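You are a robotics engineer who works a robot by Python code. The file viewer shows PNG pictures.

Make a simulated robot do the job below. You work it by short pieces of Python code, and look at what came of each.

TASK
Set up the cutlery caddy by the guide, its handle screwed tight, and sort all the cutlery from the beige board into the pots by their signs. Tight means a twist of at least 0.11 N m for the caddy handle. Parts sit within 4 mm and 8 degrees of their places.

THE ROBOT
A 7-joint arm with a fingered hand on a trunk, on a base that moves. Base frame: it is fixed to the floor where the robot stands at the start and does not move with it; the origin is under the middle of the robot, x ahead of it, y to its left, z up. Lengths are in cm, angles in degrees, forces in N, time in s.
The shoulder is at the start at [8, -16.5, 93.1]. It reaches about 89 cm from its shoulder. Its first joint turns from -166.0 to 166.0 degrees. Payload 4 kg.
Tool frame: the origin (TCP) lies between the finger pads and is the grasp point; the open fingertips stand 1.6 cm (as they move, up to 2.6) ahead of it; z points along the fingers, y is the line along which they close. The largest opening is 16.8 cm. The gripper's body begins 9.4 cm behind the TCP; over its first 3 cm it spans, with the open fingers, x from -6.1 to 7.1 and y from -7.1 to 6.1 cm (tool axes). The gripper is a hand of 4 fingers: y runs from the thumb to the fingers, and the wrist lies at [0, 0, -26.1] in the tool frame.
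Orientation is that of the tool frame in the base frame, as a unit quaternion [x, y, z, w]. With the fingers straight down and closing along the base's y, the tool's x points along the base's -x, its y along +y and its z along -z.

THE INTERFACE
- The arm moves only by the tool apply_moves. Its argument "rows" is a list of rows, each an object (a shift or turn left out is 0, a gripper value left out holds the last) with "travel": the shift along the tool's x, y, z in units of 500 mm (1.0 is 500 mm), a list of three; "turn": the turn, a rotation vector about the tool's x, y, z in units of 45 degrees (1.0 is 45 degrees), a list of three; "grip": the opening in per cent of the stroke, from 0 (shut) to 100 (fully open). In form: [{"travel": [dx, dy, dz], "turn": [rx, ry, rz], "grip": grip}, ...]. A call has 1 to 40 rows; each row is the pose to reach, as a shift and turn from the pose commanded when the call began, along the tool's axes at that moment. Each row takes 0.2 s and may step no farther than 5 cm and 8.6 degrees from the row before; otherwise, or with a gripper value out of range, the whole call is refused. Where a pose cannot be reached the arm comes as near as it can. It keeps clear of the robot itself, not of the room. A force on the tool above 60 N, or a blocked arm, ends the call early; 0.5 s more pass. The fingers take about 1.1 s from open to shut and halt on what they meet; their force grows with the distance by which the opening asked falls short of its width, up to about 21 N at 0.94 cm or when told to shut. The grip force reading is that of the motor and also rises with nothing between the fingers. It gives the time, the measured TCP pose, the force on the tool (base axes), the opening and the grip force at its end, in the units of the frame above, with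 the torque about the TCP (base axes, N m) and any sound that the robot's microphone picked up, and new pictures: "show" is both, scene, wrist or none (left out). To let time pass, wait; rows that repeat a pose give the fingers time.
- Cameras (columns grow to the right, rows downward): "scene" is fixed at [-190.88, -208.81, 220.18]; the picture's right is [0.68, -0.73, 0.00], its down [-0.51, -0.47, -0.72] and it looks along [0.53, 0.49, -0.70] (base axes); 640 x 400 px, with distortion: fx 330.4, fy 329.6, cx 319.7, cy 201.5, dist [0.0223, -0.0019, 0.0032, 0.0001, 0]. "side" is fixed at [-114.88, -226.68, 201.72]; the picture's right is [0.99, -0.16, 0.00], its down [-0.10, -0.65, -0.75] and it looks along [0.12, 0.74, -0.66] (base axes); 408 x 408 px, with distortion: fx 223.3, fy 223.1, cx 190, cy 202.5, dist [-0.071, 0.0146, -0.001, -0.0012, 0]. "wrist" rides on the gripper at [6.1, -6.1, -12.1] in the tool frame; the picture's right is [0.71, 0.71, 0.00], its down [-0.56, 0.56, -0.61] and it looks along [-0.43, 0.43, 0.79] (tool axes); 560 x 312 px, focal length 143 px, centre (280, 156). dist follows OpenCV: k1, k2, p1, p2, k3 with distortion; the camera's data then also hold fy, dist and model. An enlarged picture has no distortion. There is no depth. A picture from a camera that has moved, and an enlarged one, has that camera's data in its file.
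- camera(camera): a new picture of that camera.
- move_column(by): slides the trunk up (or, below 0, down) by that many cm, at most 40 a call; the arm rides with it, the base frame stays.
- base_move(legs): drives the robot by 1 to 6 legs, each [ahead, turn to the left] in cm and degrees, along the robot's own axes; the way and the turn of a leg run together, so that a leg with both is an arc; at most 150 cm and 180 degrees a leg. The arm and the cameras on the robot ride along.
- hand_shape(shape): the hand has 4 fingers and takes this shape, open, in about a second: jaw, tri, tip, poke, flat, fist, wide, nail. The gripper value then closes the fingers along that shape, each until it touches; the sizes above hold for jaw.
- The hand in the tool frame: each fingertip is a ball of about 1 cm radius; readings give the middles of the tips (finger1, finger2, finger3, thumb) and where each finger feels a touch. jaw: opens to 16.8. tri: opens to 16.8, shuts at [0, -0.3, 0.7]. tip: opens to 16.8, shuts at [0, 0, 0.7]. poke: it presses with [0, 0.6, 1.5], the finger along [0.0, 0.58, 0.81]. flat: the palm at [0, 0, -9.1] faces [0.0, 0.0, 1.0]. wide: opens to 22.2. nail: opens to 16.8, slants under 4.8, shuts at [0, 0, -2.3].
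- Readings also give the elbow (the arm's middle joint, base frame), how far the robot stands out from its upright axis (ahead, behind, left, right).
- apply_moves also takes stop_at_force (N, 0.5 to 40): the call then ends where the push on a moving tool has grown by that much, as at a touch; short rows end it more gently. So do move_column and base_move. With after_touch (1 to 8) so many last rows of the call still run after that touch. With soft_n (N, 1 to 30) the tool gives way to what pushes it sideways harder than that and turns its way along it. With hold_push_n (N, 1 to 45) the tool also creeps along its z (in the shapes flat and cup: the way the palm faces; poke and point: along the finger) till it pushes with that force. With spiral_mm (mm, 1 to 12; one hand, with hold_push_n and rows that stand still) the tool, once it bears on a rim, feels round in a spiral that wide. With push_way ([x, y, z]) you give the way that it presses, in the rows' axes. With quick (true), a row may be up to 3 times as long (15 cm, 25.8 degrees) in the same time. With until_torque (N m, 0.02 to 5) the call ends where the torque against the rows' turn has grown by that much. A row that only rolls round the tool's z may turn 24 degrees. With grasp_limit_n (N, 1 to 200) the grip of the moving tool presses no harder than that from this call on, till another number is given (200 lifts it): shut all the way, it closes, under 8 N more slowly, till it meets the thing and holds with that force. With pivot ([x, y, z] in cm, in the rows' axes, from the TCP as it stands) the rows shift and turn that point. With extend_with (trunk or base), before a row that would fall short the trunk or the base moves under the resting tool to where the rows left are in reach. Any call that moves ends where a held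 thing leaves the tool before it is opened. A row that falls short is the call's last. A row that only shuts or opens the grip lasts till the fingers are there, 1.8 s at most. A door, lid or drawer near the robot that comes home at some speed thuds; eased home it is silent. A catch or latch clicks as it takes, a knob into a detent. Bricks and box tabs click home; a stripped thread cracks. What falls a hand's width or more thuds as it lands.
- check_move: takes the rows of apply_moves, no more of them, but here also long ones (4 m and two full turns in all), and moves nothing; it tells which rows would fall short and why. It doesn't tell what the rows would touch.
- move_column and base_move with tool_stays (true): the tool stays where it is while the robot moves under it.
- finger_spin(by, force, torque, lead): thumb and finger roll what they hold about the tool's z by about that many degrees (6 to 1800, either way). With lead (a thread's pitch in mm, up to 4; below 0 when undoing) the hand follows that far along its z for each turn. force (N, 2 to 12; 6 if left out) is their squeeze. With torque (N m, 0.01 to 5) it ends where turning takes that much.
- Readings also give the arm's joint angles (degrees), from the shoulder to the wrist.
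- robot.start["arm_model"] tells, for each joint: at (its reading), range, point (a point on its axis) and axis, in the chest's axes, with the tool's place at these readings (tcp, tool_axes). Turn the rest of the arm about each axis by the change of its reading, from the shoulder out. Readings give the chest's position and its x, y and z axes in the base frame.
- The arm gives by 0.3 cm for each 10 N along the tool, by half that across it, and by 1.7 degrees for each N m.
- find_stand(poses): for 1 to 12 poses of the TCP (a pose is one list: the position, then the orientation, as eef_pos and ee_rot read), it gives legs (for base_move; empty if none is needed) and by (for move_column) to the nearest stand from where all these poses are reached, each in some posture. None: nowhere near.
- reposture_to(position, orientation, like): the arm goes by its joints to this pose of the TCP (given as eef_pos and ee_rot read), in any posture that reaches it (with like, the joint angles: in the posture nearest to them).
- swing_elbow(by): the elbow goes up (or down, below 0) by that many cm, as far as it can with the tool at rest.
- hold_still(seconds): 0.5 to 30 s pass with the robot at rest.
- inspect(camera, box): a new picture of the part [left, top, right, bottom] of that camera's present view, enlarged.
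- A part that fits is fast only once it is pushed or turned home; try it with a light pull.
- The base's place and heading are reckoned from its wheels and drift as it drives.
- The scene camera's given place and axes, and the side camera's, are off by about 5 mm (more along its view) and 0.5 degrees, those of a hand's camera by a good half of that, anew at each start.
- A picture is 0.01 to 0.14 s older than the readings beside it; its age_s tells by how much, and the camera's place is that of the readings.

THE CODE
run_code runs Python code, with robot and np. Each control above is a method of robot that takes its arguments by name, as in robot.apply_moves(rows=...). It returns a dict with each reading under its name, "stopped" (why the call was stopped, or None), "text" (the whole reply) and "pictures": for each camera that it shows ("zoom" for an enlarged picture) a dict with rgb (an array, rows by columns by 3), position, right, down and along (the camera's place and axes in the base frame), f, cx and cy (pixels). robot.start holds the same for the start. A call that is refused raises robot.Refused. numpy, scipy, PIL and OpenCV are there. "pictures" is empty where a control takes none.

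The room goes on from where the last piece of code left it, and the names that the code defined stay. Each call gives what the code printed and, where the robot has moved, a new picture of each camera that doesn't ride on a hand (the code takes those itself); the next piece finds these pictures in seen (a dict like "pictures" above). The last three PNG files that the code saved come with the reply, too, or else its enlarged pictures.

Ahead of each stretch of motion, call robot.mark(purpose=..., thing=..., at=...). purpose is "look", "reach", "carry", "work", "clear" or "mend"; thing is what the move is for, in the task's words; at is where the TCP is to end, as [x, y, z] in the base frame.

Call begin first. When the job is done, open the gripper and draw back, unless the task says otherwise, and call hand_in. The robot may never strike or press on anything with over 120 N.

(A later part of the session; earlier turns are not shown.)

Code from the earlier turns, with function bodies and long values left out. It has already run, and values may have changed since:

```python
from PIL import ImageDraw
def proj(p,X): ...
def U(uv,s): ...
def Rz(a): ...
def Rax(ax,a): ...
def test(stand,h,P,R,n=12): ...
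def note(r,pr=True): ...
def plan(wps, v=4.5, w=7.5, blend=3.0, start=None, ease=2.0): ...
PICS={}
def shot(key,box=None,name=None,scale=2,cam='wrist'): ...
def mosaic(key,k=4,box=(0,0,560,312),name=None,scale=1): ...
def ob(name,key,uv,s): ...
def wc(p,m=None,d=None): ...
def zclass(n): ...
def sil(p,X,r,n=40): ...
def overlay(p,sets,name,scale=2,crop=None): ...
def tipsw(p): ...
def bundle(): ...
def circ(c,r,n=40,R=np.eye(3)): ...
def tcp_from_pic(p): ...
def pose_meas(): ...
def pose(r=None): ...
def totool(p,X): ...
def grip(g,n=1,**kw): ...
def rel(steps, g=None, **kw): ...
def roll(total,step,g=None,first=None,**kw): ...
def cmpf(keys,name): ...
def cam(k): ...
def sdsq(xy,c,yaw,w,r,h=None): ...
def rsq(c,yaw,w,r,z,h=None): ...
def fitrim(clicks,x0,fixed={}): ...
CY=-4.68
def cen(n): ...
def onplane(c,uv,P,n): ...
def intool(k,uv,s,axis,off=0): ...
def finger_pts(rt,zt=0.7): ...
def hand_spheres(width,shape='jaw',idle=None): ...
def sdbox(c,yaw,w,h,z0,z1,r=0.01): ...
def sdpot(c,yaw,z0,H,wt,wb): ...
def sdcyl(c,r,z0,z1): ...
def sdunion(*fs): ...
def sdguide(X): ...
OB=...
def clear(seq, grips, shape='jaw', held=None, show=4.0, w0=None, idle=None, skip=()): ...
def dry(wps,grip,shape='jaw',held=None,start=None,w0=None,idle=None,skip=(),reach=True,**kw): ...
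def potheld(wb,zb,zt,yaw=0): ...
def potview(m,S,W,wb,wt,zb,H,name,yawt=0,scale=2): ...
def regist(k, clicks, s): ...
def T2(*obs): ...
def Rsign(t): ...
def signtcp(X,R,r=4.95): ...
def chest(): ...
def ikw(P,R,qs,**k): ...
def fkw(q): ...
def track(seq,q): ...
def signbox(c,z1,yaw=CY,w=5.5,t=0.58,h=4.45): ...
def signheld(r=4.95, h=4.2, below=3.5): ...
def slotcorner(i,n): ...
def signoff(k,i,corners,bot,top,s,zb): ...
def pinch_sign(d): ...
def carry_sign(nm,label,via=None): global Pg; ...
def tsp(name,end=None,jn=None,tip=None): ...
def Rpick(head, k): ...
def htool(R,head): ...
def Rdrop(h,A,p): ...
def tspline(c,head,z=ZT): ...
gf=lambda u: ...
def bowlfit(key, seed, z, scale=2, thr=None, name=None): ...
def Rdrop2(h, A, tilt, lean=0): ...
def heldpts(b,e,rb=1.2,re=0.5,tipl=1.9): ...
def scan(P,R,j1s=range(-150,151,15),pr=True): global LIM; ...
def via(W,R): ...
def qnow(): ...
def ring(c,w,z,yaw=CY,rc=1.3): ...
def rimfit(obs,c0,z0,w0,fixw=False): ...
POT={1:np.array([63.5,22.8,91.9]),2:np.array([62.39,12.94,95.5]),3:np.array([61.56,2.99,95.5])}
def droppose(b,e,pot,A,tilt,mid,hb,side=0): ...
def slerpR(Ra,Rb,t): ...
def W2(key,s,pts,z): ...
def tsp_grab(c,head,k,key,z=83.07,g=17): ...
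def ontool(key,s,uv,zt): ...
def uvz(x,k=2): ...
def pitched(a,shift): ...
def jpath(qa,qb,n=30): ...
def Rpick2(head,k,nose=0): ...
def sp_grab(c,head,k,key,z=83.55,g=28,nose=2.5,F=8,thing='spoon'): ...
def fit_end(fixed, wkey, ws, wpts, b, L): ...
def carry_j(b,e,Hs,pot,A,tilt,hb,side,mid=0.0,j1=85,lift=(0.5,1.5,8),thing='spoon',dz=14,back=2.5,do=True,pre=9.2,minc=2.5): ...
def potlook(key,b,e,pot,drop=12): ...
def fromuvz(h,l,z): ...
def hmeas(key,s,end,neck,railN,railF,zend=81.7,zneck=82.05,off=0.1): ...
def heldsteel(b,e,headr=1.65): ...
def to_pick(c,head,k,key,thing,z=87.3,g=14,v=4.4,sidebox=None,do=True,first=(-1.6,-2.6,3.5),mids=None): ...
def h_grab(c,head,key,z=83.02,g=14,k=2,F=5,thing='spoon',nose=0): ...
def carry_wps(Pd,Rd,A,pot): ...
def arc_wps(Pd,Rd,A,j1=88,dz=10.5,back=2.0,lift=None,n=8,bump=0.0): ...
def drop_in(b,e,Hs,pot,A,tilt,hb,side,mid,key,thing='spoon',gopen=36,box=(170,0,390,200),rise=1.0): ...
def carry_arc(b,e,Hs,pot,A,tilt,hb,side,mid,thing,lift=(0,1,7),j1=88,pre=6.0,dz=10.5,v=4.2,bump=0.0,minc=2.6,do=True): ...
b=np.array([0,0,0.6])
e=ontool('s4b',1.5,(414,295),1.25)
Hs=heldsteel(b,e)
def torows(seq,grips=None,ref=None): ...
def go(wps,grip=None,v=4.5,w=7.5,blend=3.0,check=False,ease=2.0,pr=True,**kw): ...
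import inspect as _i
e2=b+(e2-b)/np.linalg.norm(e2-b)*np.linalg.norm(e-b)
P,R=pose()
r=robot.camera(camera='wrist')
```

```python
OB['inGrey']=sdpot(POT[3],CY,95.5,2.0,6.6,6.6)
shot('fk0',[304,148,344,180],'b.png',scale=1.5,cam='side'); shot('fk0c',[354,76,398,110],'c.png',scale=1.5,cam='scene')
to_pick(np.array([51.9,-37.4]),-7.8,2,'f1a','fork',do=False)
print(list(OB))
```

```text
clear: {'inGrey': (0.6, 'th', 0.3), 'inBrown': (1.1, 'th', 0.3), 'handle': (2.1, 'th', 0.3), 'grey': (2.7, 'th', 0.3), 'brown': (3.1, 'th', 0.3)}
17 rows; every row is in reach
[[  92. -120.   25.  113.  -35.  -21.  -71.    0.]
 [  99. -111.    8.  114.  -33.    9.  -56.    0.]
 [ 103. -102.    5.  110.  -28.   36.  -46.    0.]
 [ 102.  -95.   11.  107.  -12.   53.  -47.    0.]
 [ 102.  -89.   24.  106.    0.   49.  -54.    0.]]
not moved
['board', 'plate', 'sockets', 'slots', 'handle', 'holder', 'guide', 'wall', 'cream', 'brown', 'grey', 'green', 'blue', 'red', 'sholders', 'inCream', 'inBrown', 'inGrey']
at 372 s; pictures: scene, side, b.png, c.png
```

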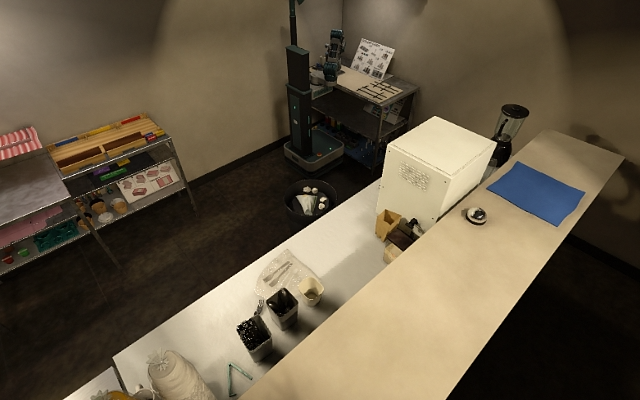

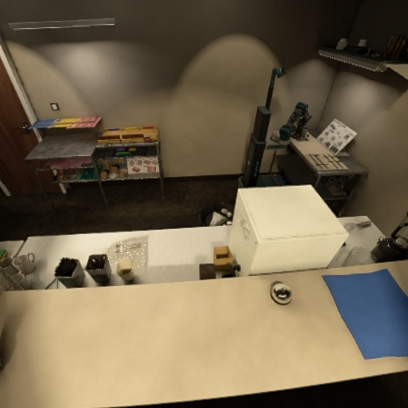

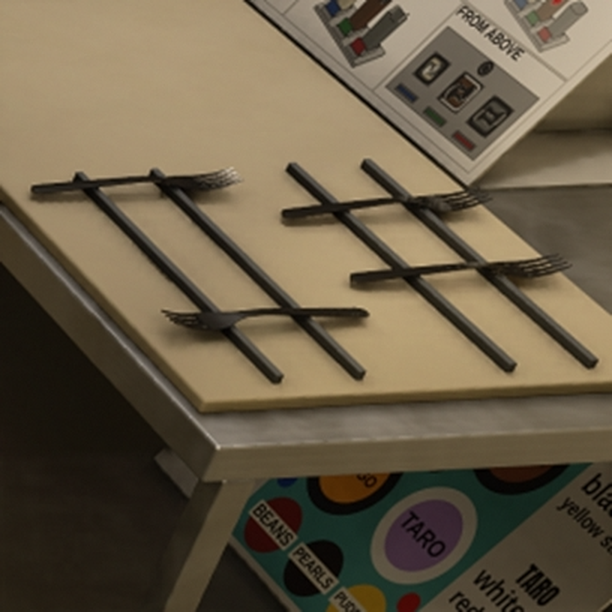

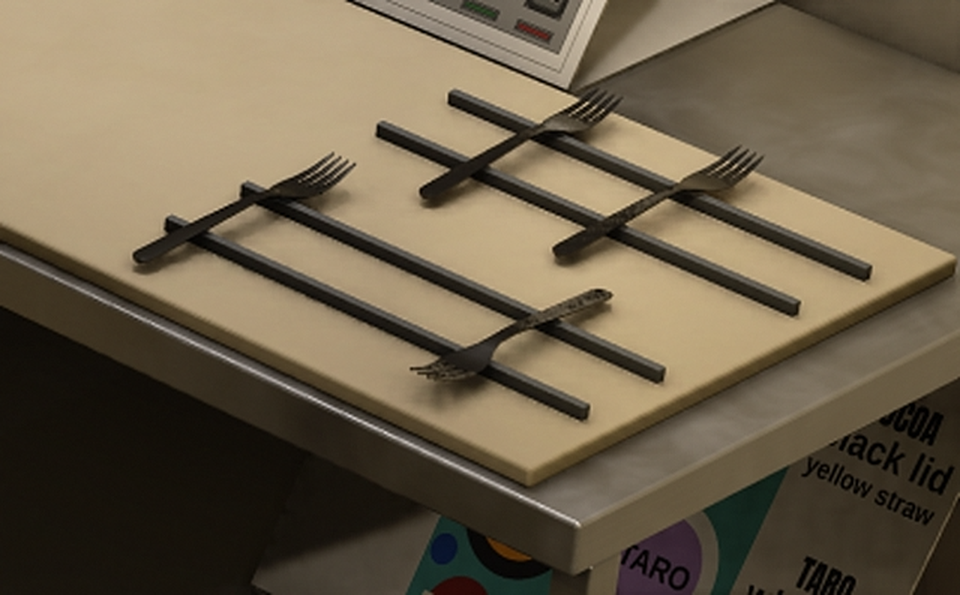

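```python
to_pick(np.array([51.9,-37.4]),-7.8,2,'f1a','fork',sidebox=[306,154,322,166],first=(-1.6,-2.6,4.0))
```

```text
clear: {'inGrey': (0.7, 'th', 0.3), 'inBrown': (1.2, 'th', 0.3), 'handle': (2.0, 'th', 0.3), 'grey': (2.8, 'th', 0.3), 'brown': (3.2, 'th', 0.3)}
17 rows; every row is in reach
[[  92. -120.   25.  113.  -35.  -20.  -71.    0.]
 [  99. -111.    8.  114.  -33.    9.  -56.    0.]
 [ 103. -102.    5.  110.  -28.   35.  -46.    0.]
 [ 103.  -95.   11.  107.  -12.   53.  -47.    0.]
 [ 102.  -89.   24.  106.    0.   49.  -54.    0.]]
t 375.6 P [ 51.85 -37.45  87.37] z [-0.01 -0.   -1.  ] y [ 0.8   0.6  -0.01] F [0.2, 0.4, 0.5] T [-0.01, -0.03, -0.02] w 2.29 gf 0.1 stop None
   q [99.9, -86.9, 23.2, 107.8, 0.2, 49.3, -54.5] {"joints allow a turn about the tool's z of": [220.0, -110.0], 'stops so far': '1, the hardest at 78 N'}
[ 51.8  -37.51  87.4 ] [[2.15, -0.01, 0.7], [-0.03, 2.1, 0.73], [-2.17, 0.04, 0.63], [0.01, -2.1, 0.68]]
at 376 s; pictures: scene, side, a.png, b.png
```

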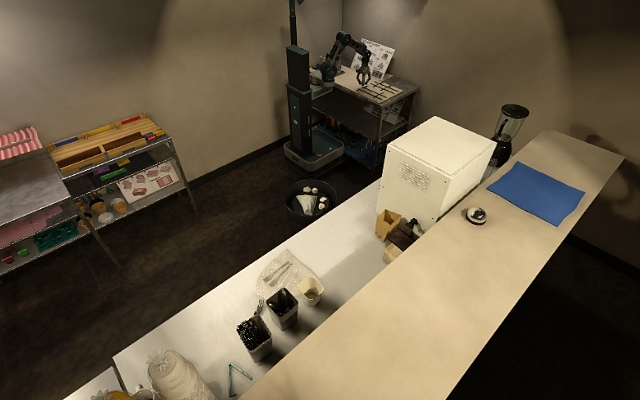

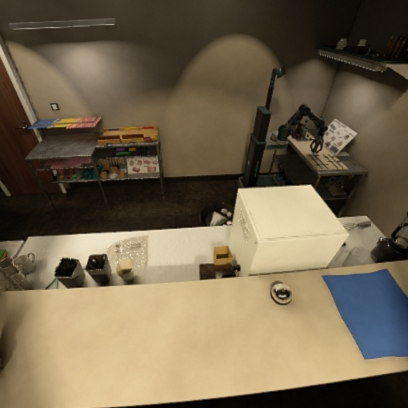

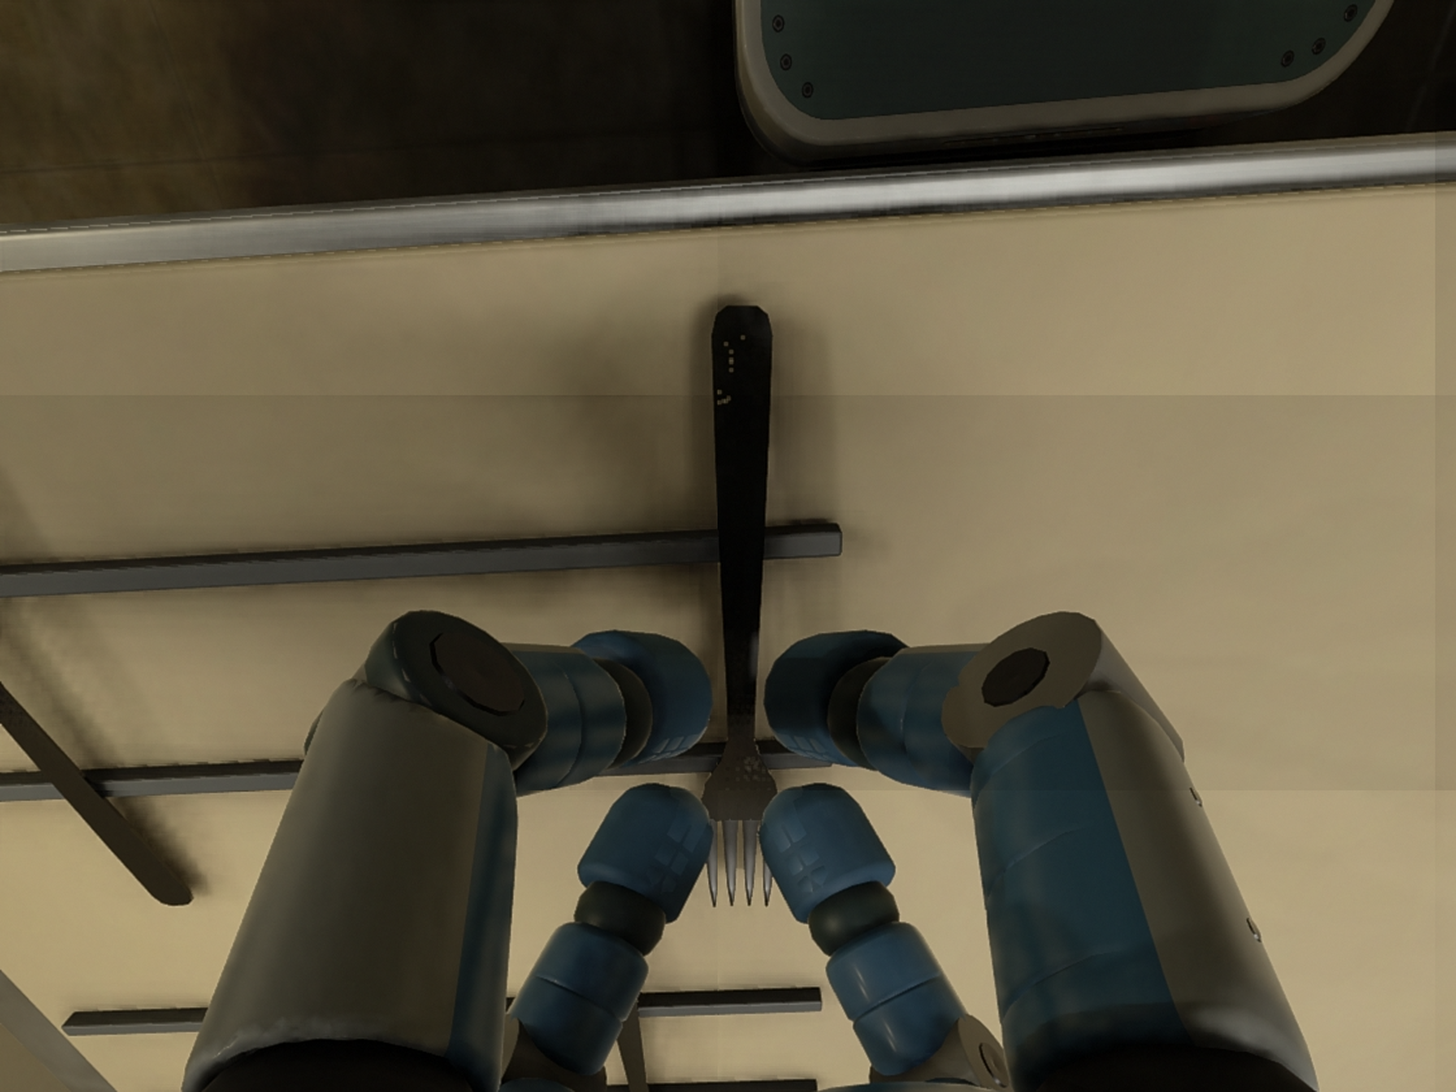

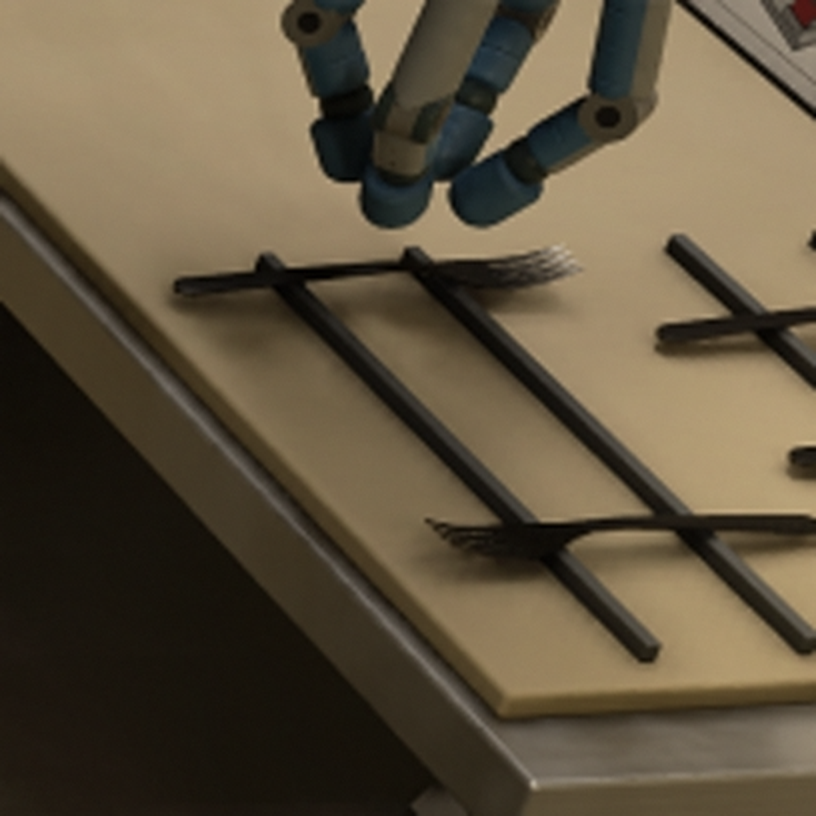

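```python
c,head,sg=hmeas('f1a',1.3,(742,306),(741,720),(741,544),(741,759),off=0)
print(c,head)
# height profile from the side picture
from PIL import Image
def profile(key,c,head,sg,ss=np.arange(0.5,12,0.75),zr=(80.9,83.0)):
    img=PICS[key]; img=np.asarray(img if not isinstance(img,dict) else img['rgb']).astype(float).mean(2)
    return img
print(type(PICS['f1as'])); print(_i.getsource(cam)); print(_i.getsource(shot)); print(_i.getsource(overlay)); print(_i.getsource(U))
```

```text
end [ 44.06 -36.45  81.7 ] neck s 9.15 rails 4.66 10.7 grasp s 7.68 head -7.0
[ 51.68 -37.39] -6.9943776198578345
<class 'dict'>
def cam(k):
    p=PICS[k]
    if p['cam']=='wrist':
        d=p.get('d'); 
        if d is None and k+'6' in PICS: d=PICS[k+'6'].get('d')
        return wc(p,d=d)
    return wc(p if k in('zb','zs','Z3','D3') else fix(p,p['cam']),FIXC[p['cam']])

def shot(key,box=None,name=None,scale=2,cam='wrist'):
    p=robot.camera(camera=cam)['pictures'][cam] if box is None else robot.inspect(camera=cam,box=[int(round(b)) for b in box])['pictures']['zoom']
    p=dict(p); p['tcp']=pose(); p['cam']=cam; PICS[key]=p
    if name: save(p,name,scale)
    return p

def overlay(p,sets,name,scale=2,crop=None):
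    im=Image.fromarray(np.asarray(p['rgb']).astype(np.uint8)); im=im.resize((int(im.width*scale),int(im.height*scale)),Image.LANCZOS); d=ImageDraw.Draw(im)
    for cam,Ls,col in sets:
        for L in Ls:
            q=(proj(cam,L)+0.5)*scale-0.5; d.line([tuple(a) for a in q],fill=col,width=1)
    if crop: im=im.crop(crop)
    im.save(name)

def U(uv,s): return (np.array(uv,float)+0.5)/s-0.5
at 376 s; pictures: none, as the robot has not moved
```

```python
from scipy.ndimage import map_coordinates
def vplane(key,c,head,sg,name,s0=-1,s1=17,z0=80.3,z1=84,res=70):
    img=np.asarray(PICS[key]['rgb']).astype(float)
    S,Z=np.meshgrid(np.arange(s0,s1,1/res),np.arange(z1,z0,-1/res)); d=Rz(head)[:2,0]
    X=np.stack([c[0]+d[0]*(S-sg),c[1]+d[1]*(S-sg),Z],-1).reshape(-1,3); q=proj(cam(key),X)
    o=np.stack([map_coordinates(img[...,i],[q[:,1],q[:,0]],order=3,mode='nearest') for i in range(3)],-1).reshape(*S.shape,3)
    im=Image.fromarray(np.clip(255*(np.clip(o,0,255)/255)**0.6,0,255).astype(np.uint8)); dr=ImageDraw.Draw(im)
    for z in(81.0,81.57,82.0,82.5):
        for s in np.arange(s0,s1,1.0): dr.line([((s-s0)*res,(z1-z)*res),((s-s0)*res+10,(z1-z)*res)],fill='red' if z!=82.0 else 'lime')
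    dr.line([((sg-s0)*res,0),((sg-s0)*res,40)],fill='cyan')
    return im
shot('f1b',[308,155,319,161],cam='side'); shot('f1c',[356,83,373,94],cam='scene')
ims=[vplane(k,c,head,sg,None) for k in('f1b','f1c')]
Wd=Image.new('RGB',(ims[0].width,sum(i.height for i in ims))); y=0
for i in ims: Wd.paste(i,(0,y)); y+=i.height
Wd.save('a.png')
```

```text
at 376 s; pictures: a.png
```

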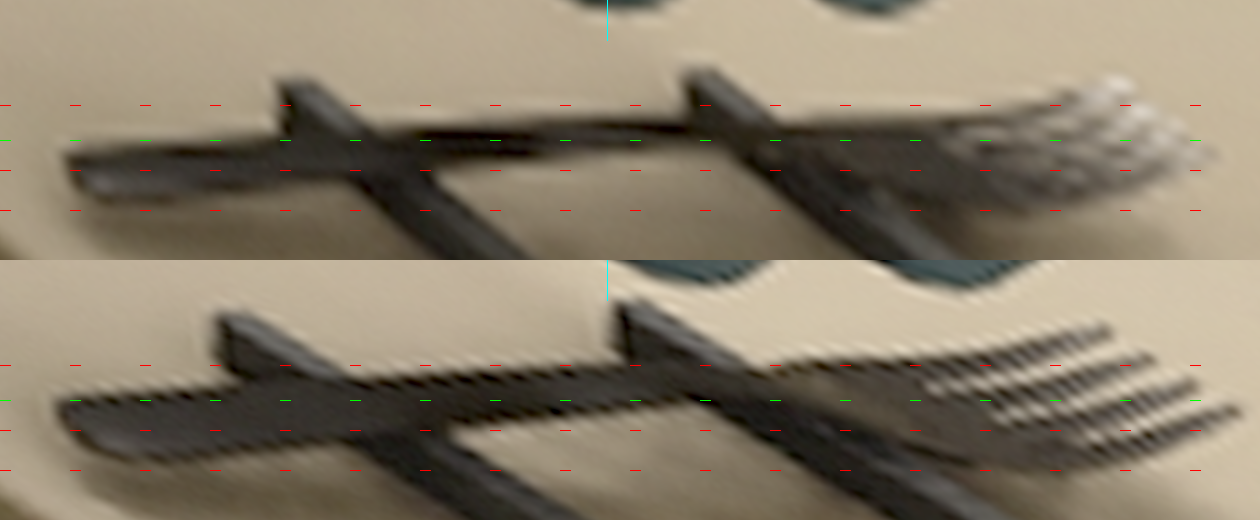

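```python
c,head,sg=hmeas('f1a',1.3,(742,306),(741,720),(741,544),(741,759),zend=81.55,zneck=82.1,off=0)
r=h_grab(c,head,'f1d',k=2,thing='fork',z=83.01)
```

```text
end [ 44.07 -36.45  81.55] neck s 9.11 rails 4.65 10.7 grasp s 7.67 head -7.0
t 377.4 P [ 51.67 -37.35  83.05] z [-0. -0. -1.] y [ 0.79  0.61 -0.  ] F [0.1, -1.0, -0.7] T [-0.03, 0.02, 0.0] w 2.29 gf 0.0 stop None
   q [101.7, -89.1, 29.4, 108.4, 0.2, 42.4, -54.6] {"joints allow a turn about the tool's z of": [220.0, -110.0], 'stops so far': '1, the hardest at 78 N'}
[ 51.61 -37.45  82.98] [ 51.68 -37.39  83.01] [[2.15, -0.01, 0.7], [-0.03, 2.1, 0.73], [-2.17, 0.04, 0.63], [0.01, -2.1, 0.68]] None
t 378.6 P [ 51.82 -37.17  83.01] z [-0. -0. -1.] y [ 0.79  0.61 -0.  ] F [0.0, 0.3, 1.1] T [0.03, 0.01, -0.01] w 1.4 gf 5.0 stop None
   q [101.6, -89.1, 29.5, 108.3, 0.2, 42.4, -54.5] {'mean force': [0.07, 0.02, 0.47], 'touch': [[1.24, -0.53, 0.62], [-0.53, 0.99, 0.57], [-0.95, 0.51, 0.62], [0.54, -1.06, 0.67]], "joints allow a turn about the tool's z of": [220.0, -110.0], 'stops so far': '1, the hardest at 78 N'}
[ 51.77 -37.23  82.98] [[1.75, 0.01, 0.68], [0.0, 1.63, 0.76], [-1.61, -0.07, 0.68], [-0.02, -1.57, 0.6]] [[1.24, -0.53, 0.62], [-0.53, 0.99, 0.57], [-0.95, 0.51, 0.62], [0.54, -1.06, 0.67]]
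at 379 s; pictures: scene, side, a.png
```

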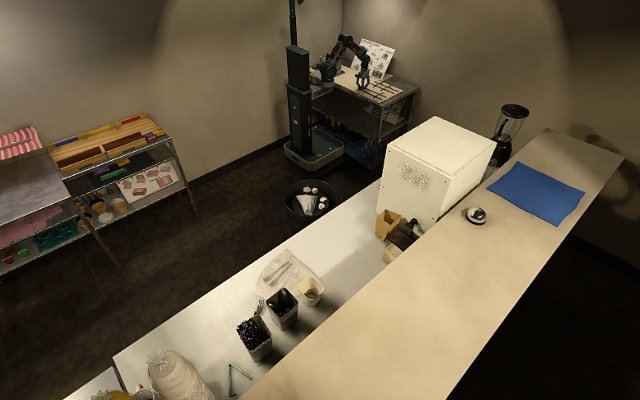

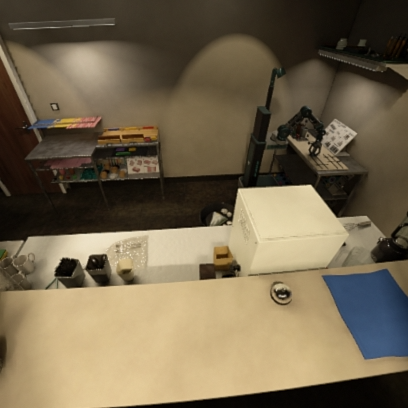

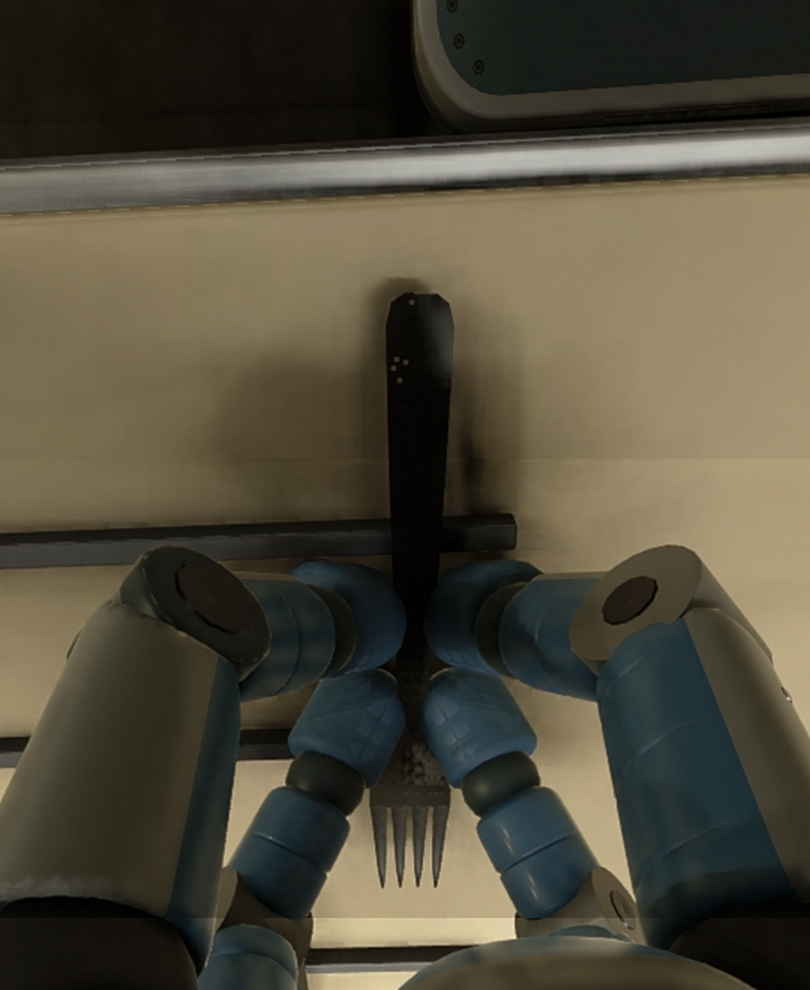

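```python
b=np.array([0,0,0.6]); e=ontool('f1d',1.5,(420,294),1.2); print(e,uvz(e),np.linalg.norm(e-b)); Hs=heldsteel(b,e,1.4)
for A in (45,55,65):
  for tilt in (11,14):
    Pd,Rd=droppose(b,e,3,A,tilt,-0.5,4.8,side=0.2); print(A,tilt,end=' ')
    clear([(Pd+[0,0,3],Rd,0),(Pd,Rd,1),(Pd+[0,0,1],Rd,2)],[10,10,36],held=Hs[9:],show=3.5,skip=('inGrey',))
    print(np.round(np.array([s[0] for s in scan(Pd,Rd,[90,100,110],pr=False)])))
```

```text
[ 5.41 -5.36  1.2 ] [7.62 0.03 1.2 ] 7.641095069965548
45 11 clear: {'grey': (1.4, 'f1', 2)}
[[  90. -111.   19.  135.  -37.  -41.  -80.]
 [ 100. -118.   23.  129.  -38.  -37.  -80.]
 [ 110. -125.   26.  123.  -40.  -33.  -81.]]
45 14 clear: {'grey': (1.4, 'f1', 2)}
[[  90. -113.   17.  134.  -31.  -35.  -74.]
 [ 100. -120.   20.  128.  -33.  -32.  -75.]
 [ 110. -126.   24.  122.  -36.  -29.  -76.]]
55 11 clear: {'grey': (1.4, 'f1', 2)}
[[  90. -100.   26.  129.  -55.  -27.  -95.]
 [ 100. -109.   29.  122.  -54.  -24.  -93.]
 [ 110. -117.   33.  115.  -54.  -21.  -91.]]
55 14 clear: {'grey': (1.5, 'f1', 2)}
[[  90. -102.   23.  128.  -49.  -24.  -89.]
 [ 100. -110.   26.  121.  -50.  -21.  -88.]
 [ 110. -118.   30.  114.  -50.  -17.  -86.]]
65 11 clear: {'grey': (1.3, 'th', 2)}
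[[  90.  -94.   32.  119.  -64.  -14. -100.]
 [ 100. -104.   36.  111.  -63.  -11.  -96.]
 [ 110. -112.   40.  103.  -63.   -8.  -93.]]
65 14 clear: {'grey': (1.5, 'th', 2)}
[[  90.  -96.   29.  119.  -60.  -11.  -96.]
 [ 100. -105.   33.  111.  -60.   -8.  -92.]
 [ 110. -113.   37.  102.  -60.   -5.  -90.]]
at 379 s; pictures: none, as the robot has not moved
```

```python
r=carry_arc(b,e,Hs,3,48,11,4.6,0.0,-0.4,'fork',lift=(0,1,7),j1=100)
if r: potlook('f1e',b,e,3)
```

```text
clear: {'inGrey': (1.1, 'held', 11.0), 'grey': (3.1, 'held', 11.0)}
18 [[ 102.  -89.   28.  108.    0.   44.  -54.    0.]
 [ 102.  -97.   17.  110.   -9.   38.  -57.    0.]
 [ 104. -107.   12.  116.  -25.   11.  -64.    0.]
 [ 105. -118.   10.  123.  -40.  -18.  -73.    0.]
 [ 103. -117.   26.  125.  -45.  -32.  -85.    0.]]
every row is in reach
t 382.7 P [ 60.93   2.92 106.42] z [ 0.64  0.72 -0.27] y [-0.41  0.62  0.67] F [-0.3, 0.3, 0.0] T [-0.01, 0.0, -0.03] w 1.51 gf 5.0 stop None
   q [102.2, -117.0, 14.3, 124.6, -39.8, -23.5, -75.7] {'touch': [[1.2, -0.51, 0.64], [-0.52, 1.05, 0.54], [-1.04, 0.55, 0.46], [0.51, -1.16, 0.58]], "joints allow a turn about the tool's z of": [250.0, -90.0], 'stops so far': '1, the hardest at 78 N'}
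[[1.75, 0.01, 0.68], [-0.04, 1.59, 0.67], [-1.47, 0.02, 0.62], [-0.02, -1.57, 0.6]] [[1.2, -0.51, 0.64], [-0.52, 1.05, 0.54], [-1.04, 0.55, 0.46], [0.51, -1.16, 0.58]] [ 60.94   2.82 106.41] [ 61.39   2.8  100.26]
at 383 s; pictures: scene, side, a.png, b.png, c.png
```

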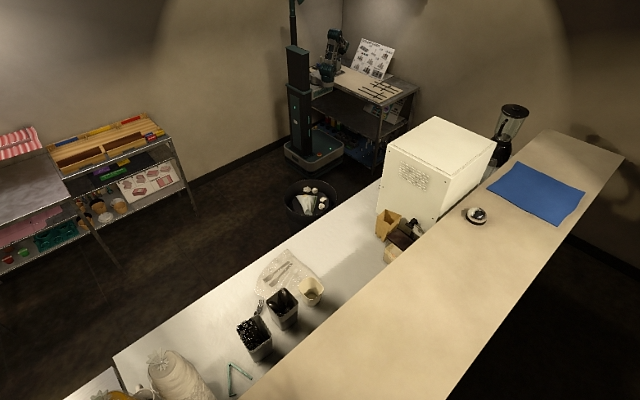

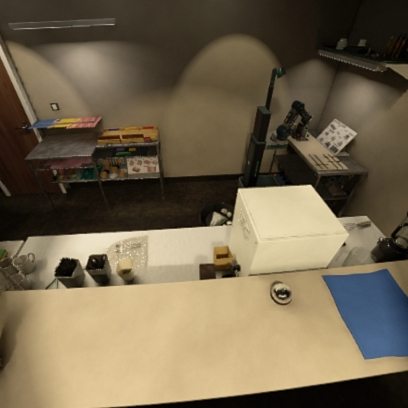

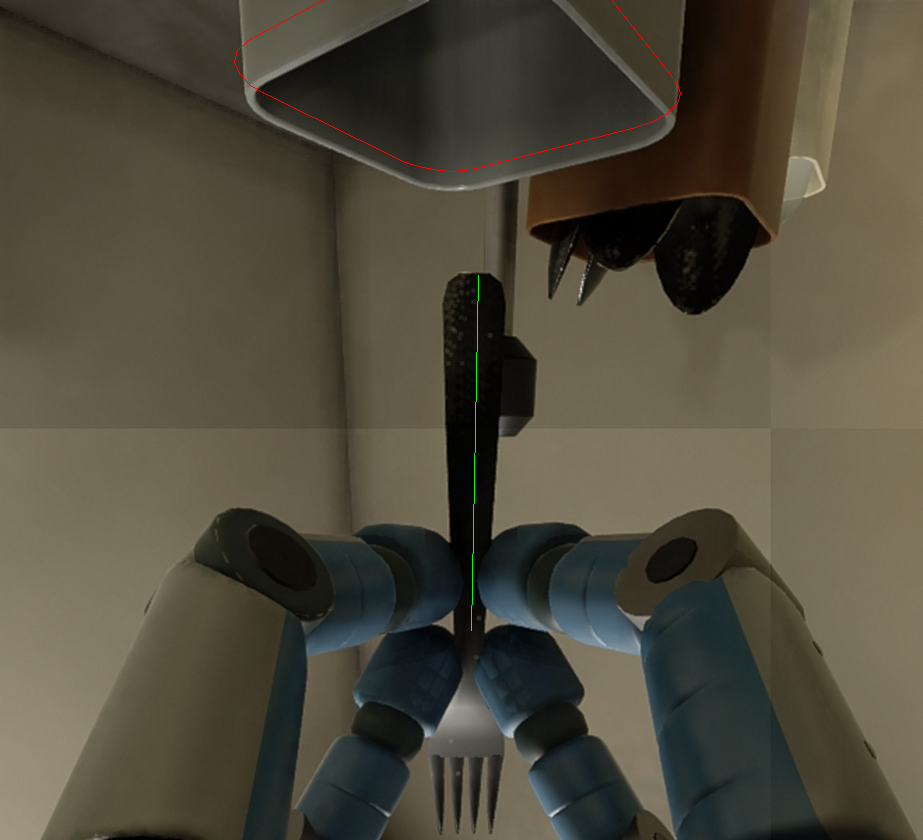

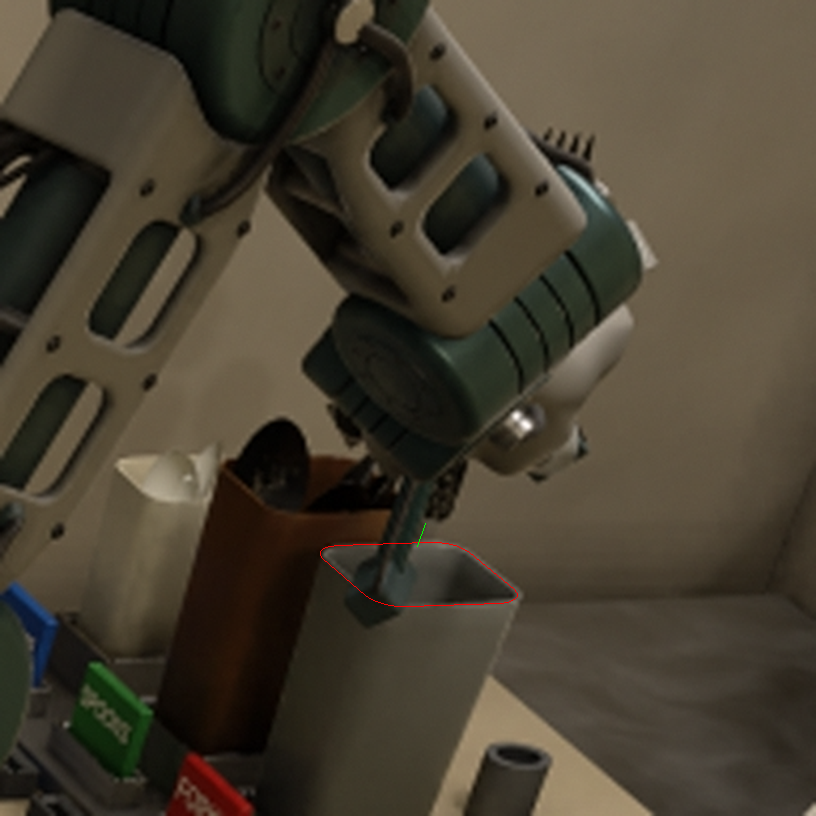

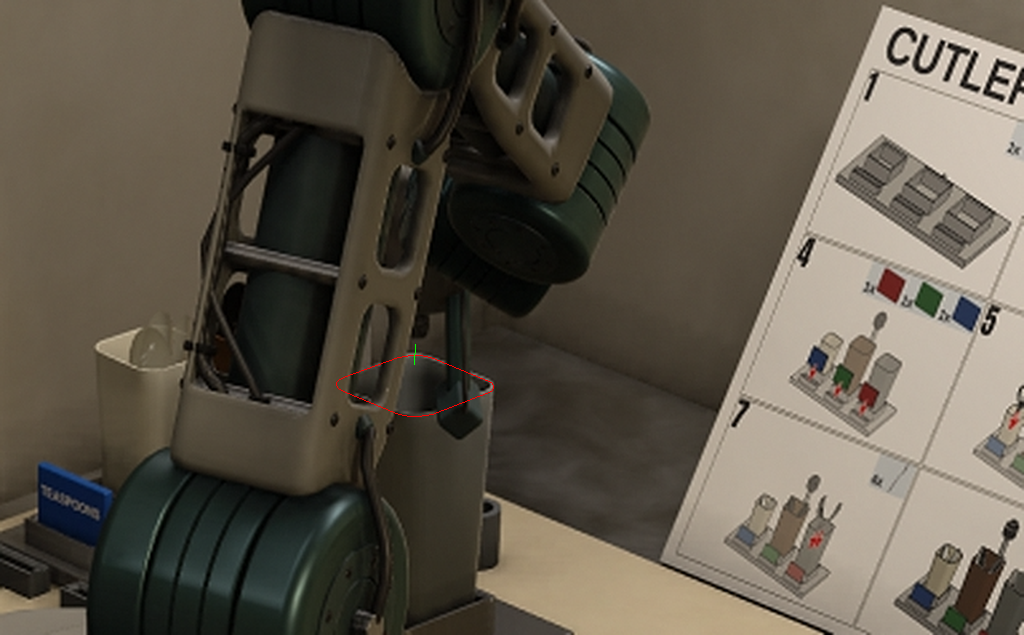

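```python
drop_in(b,e,Hs,3,48,11,4.7,0.0,-0.4,'f1f',thing='fork')
```

```text
clear: {'grey': (1.7, 'f1', 1.0)}
end [[-1.0, -1.0, 1.7], [-0.9, -0.9, 0.2], [-0.8, -0.9, -1.3], [-0.7, -0.9, -2.3], [-0.7, -0.9, -2.8]]
t 384.4 P [ 61.4    2.97 100.21] z [ 0.65  0.71 -0.27] y [-0.4   0.62  0.68] F [0.5, 0.2, 0.1] T [-0.01, 0.03, 0.02] w 1.46 gf 4.9 stop None
   q [103.3, -117.2, 26.7, 124.5, -44.6, -32.3, -84.9] {'touch': [[1.05, -0.58, 0.68], [-0.54, 0.95, 0.56], [-0.98, 0.45, 0.47], [0.65, -1.13, 0.68]], "joints allow a turn about the tool's z of": [260.0, -80.0], 'stops so far': '1, the hardest at 78 N'}
[ 61.43   2.89 100.22] [ 61.39   2.8  100.36] [[1.05, -0.58, 0.68], [-0.54, 0.95, 0.56], [-0.98, 0.45, 0.47], [0.65, -1.13, 0.68]]
t 386.2 P [ 61.4    2.86 101.26] z [ 0.65  0.71 -0.27] y [-0.4   0.62  0.68] F [0.0, 0.2, 0.0] T [-0.04, 0.0, 0.02] w 6.14 gf 0.0 stop None
   q [103.2, -117.2, 24.8, 124.5, -43.7, -31.0, -83.3] {"joints allow a turn about the tool's z of": [250.0, -90.0], 'stops so far': '1, the hardest at 78 N'}
[[4.05, -0.02, 0.7], [-0.01, 3.95, 0.75], [-4.06, 0.02, 0.66], [-0.01, -3.91, 0.57]] None None
at 386 s; pictures: scene, side, a.png, b.png
```

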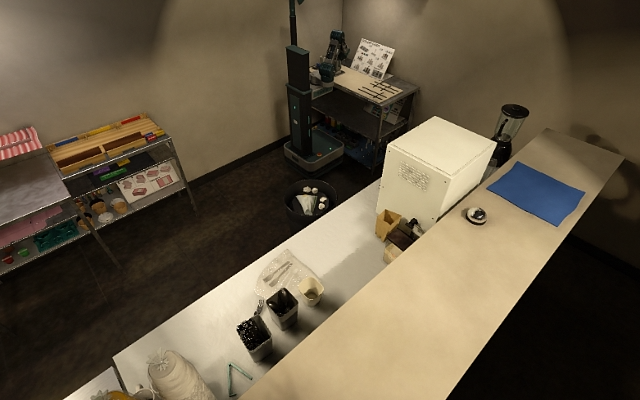

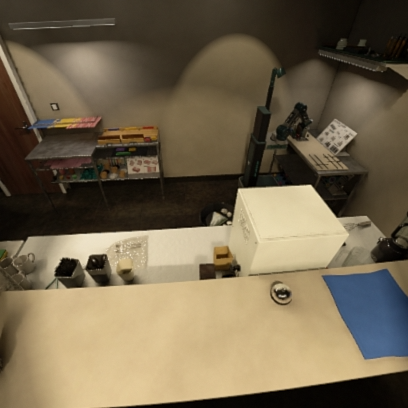

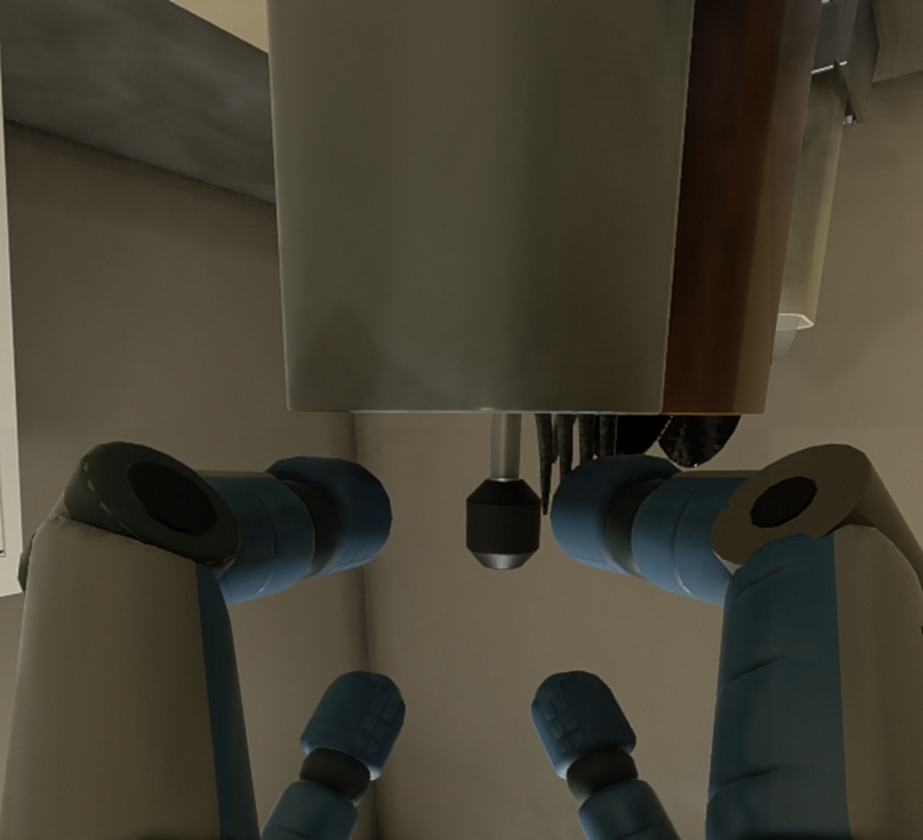

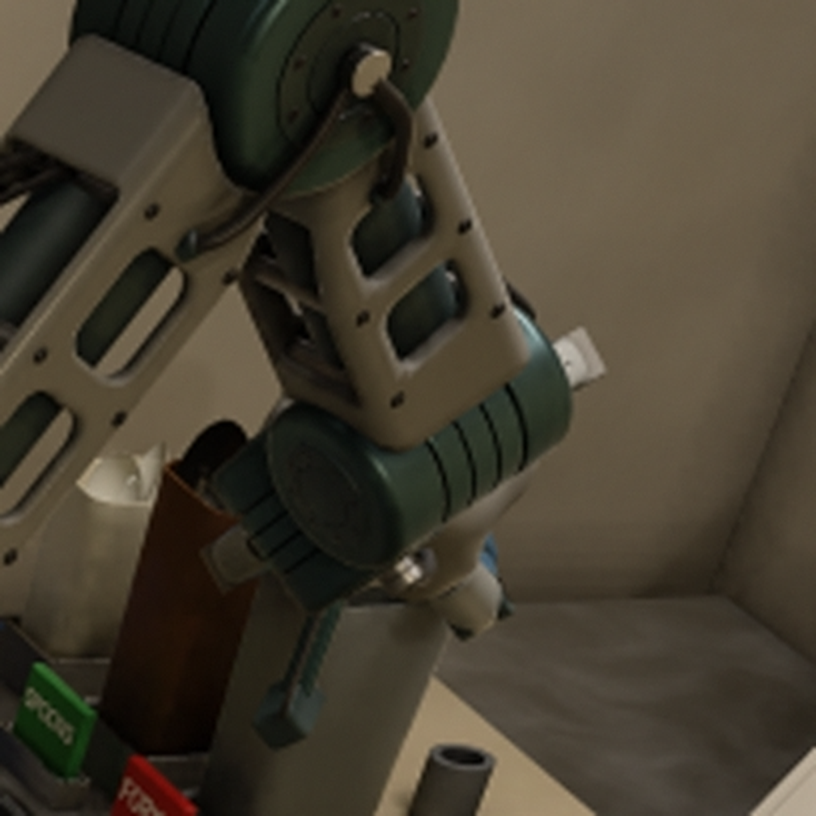

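```python
def gmids(c): return [(np.array([61.5,-15,104.5]),0.38),(np.r_[0.75*c[0]+0.25*62,0.74*c[1]+0.26*-15,96.0],0.86)]
cf3=np.array([68.2,-43.8])
to_pick(cf3,-5.3,2,'f3a','fork',first=(-1.8,-2.6,3.0),mids=gmids(cf3),do=False)
```

```text
clear: {'inGrey': (0.5, 'f1', 0.3), 'grey': (2.5, 'f1', 0.3)}
16 rows; every row is in reach
[[ 108. -111.    7.  124.  -36.   -3.  -65.    0.]
 [ 103.  -95.   10.  106.  -29.   32.  -51.    0.]
 [  88.  -74.   28.   83.  -16.   59.  -50.    0.]
 [  78.  -61.   46.   69.    0.   65.  -60.    0.]]
not moved
at 386 s; pictures: scene, side
```

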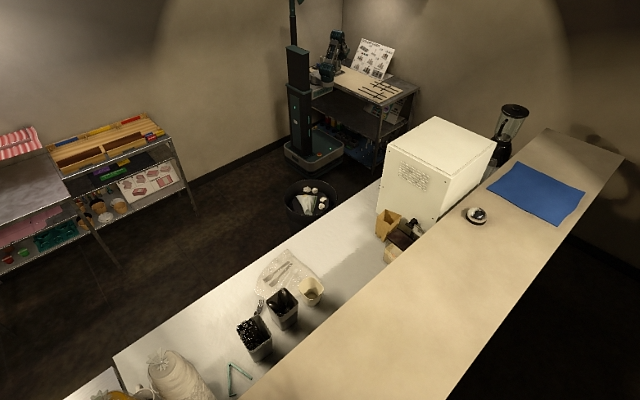

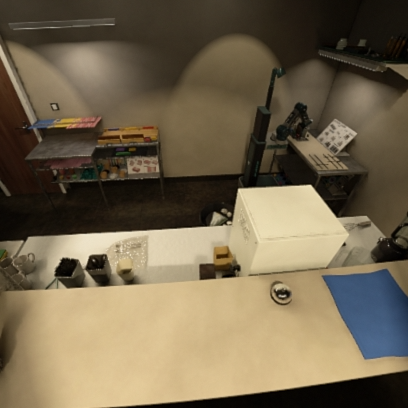

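```python
to_pick(cf3,-5.3,2,'f3a','fork',first=(-1.8,-2.6,3.0),mids=gmids(cf3))
shot('f3pot',[296,114,314,132],'b.png',scale=2,cam='side'); shot('f3potc',[324,46,352,72],'c.png',scale=1.6,cam='scene')
```

```text
clear: {'inGrey': (0.5, 'f1', 0.3), 'grey': (2.5, 'f1', 0.3)}
16 rows; every row is in reach
[[ 108. -111.    7.  124.  -36.   -3.  -65.    0.]
 [ 103.  -95.   10.  106.  -29.   32.  -51.    0.]
 [  88.  -74.   28.   83.  -16.   59.  -50.    0.]
 [  78.  -61.   46.   69.    0.   65.  -60.    0.]]
t 389.9 P [ 68.23 -43.81  87.21] z [ 0.    0.01 -1.  ] y [0.77 0.64 0.01] F [0.0, 0.3, 0.3] T [0.0, -0.01, 0.0] w 2.27 gf 0.0 stop None
   q [77.2, -60.5, 46.1, 69.8, -0.9, 64.2, -59.8] {"joints allow a turn about the tool's z of": [230.0, -110.0], 'stops so far': '1, the hardest at 78 N'}
[ 68.19 -43.8   87.13] [[2.11, -0.01, 0.64], [0.01, 2.09, 0.66], [-2.08, 0.01, 0.61], [0.05, -2.08, 0.72]]
at 390 s; pictures: scene, side, a.png, b.png, c.png
```

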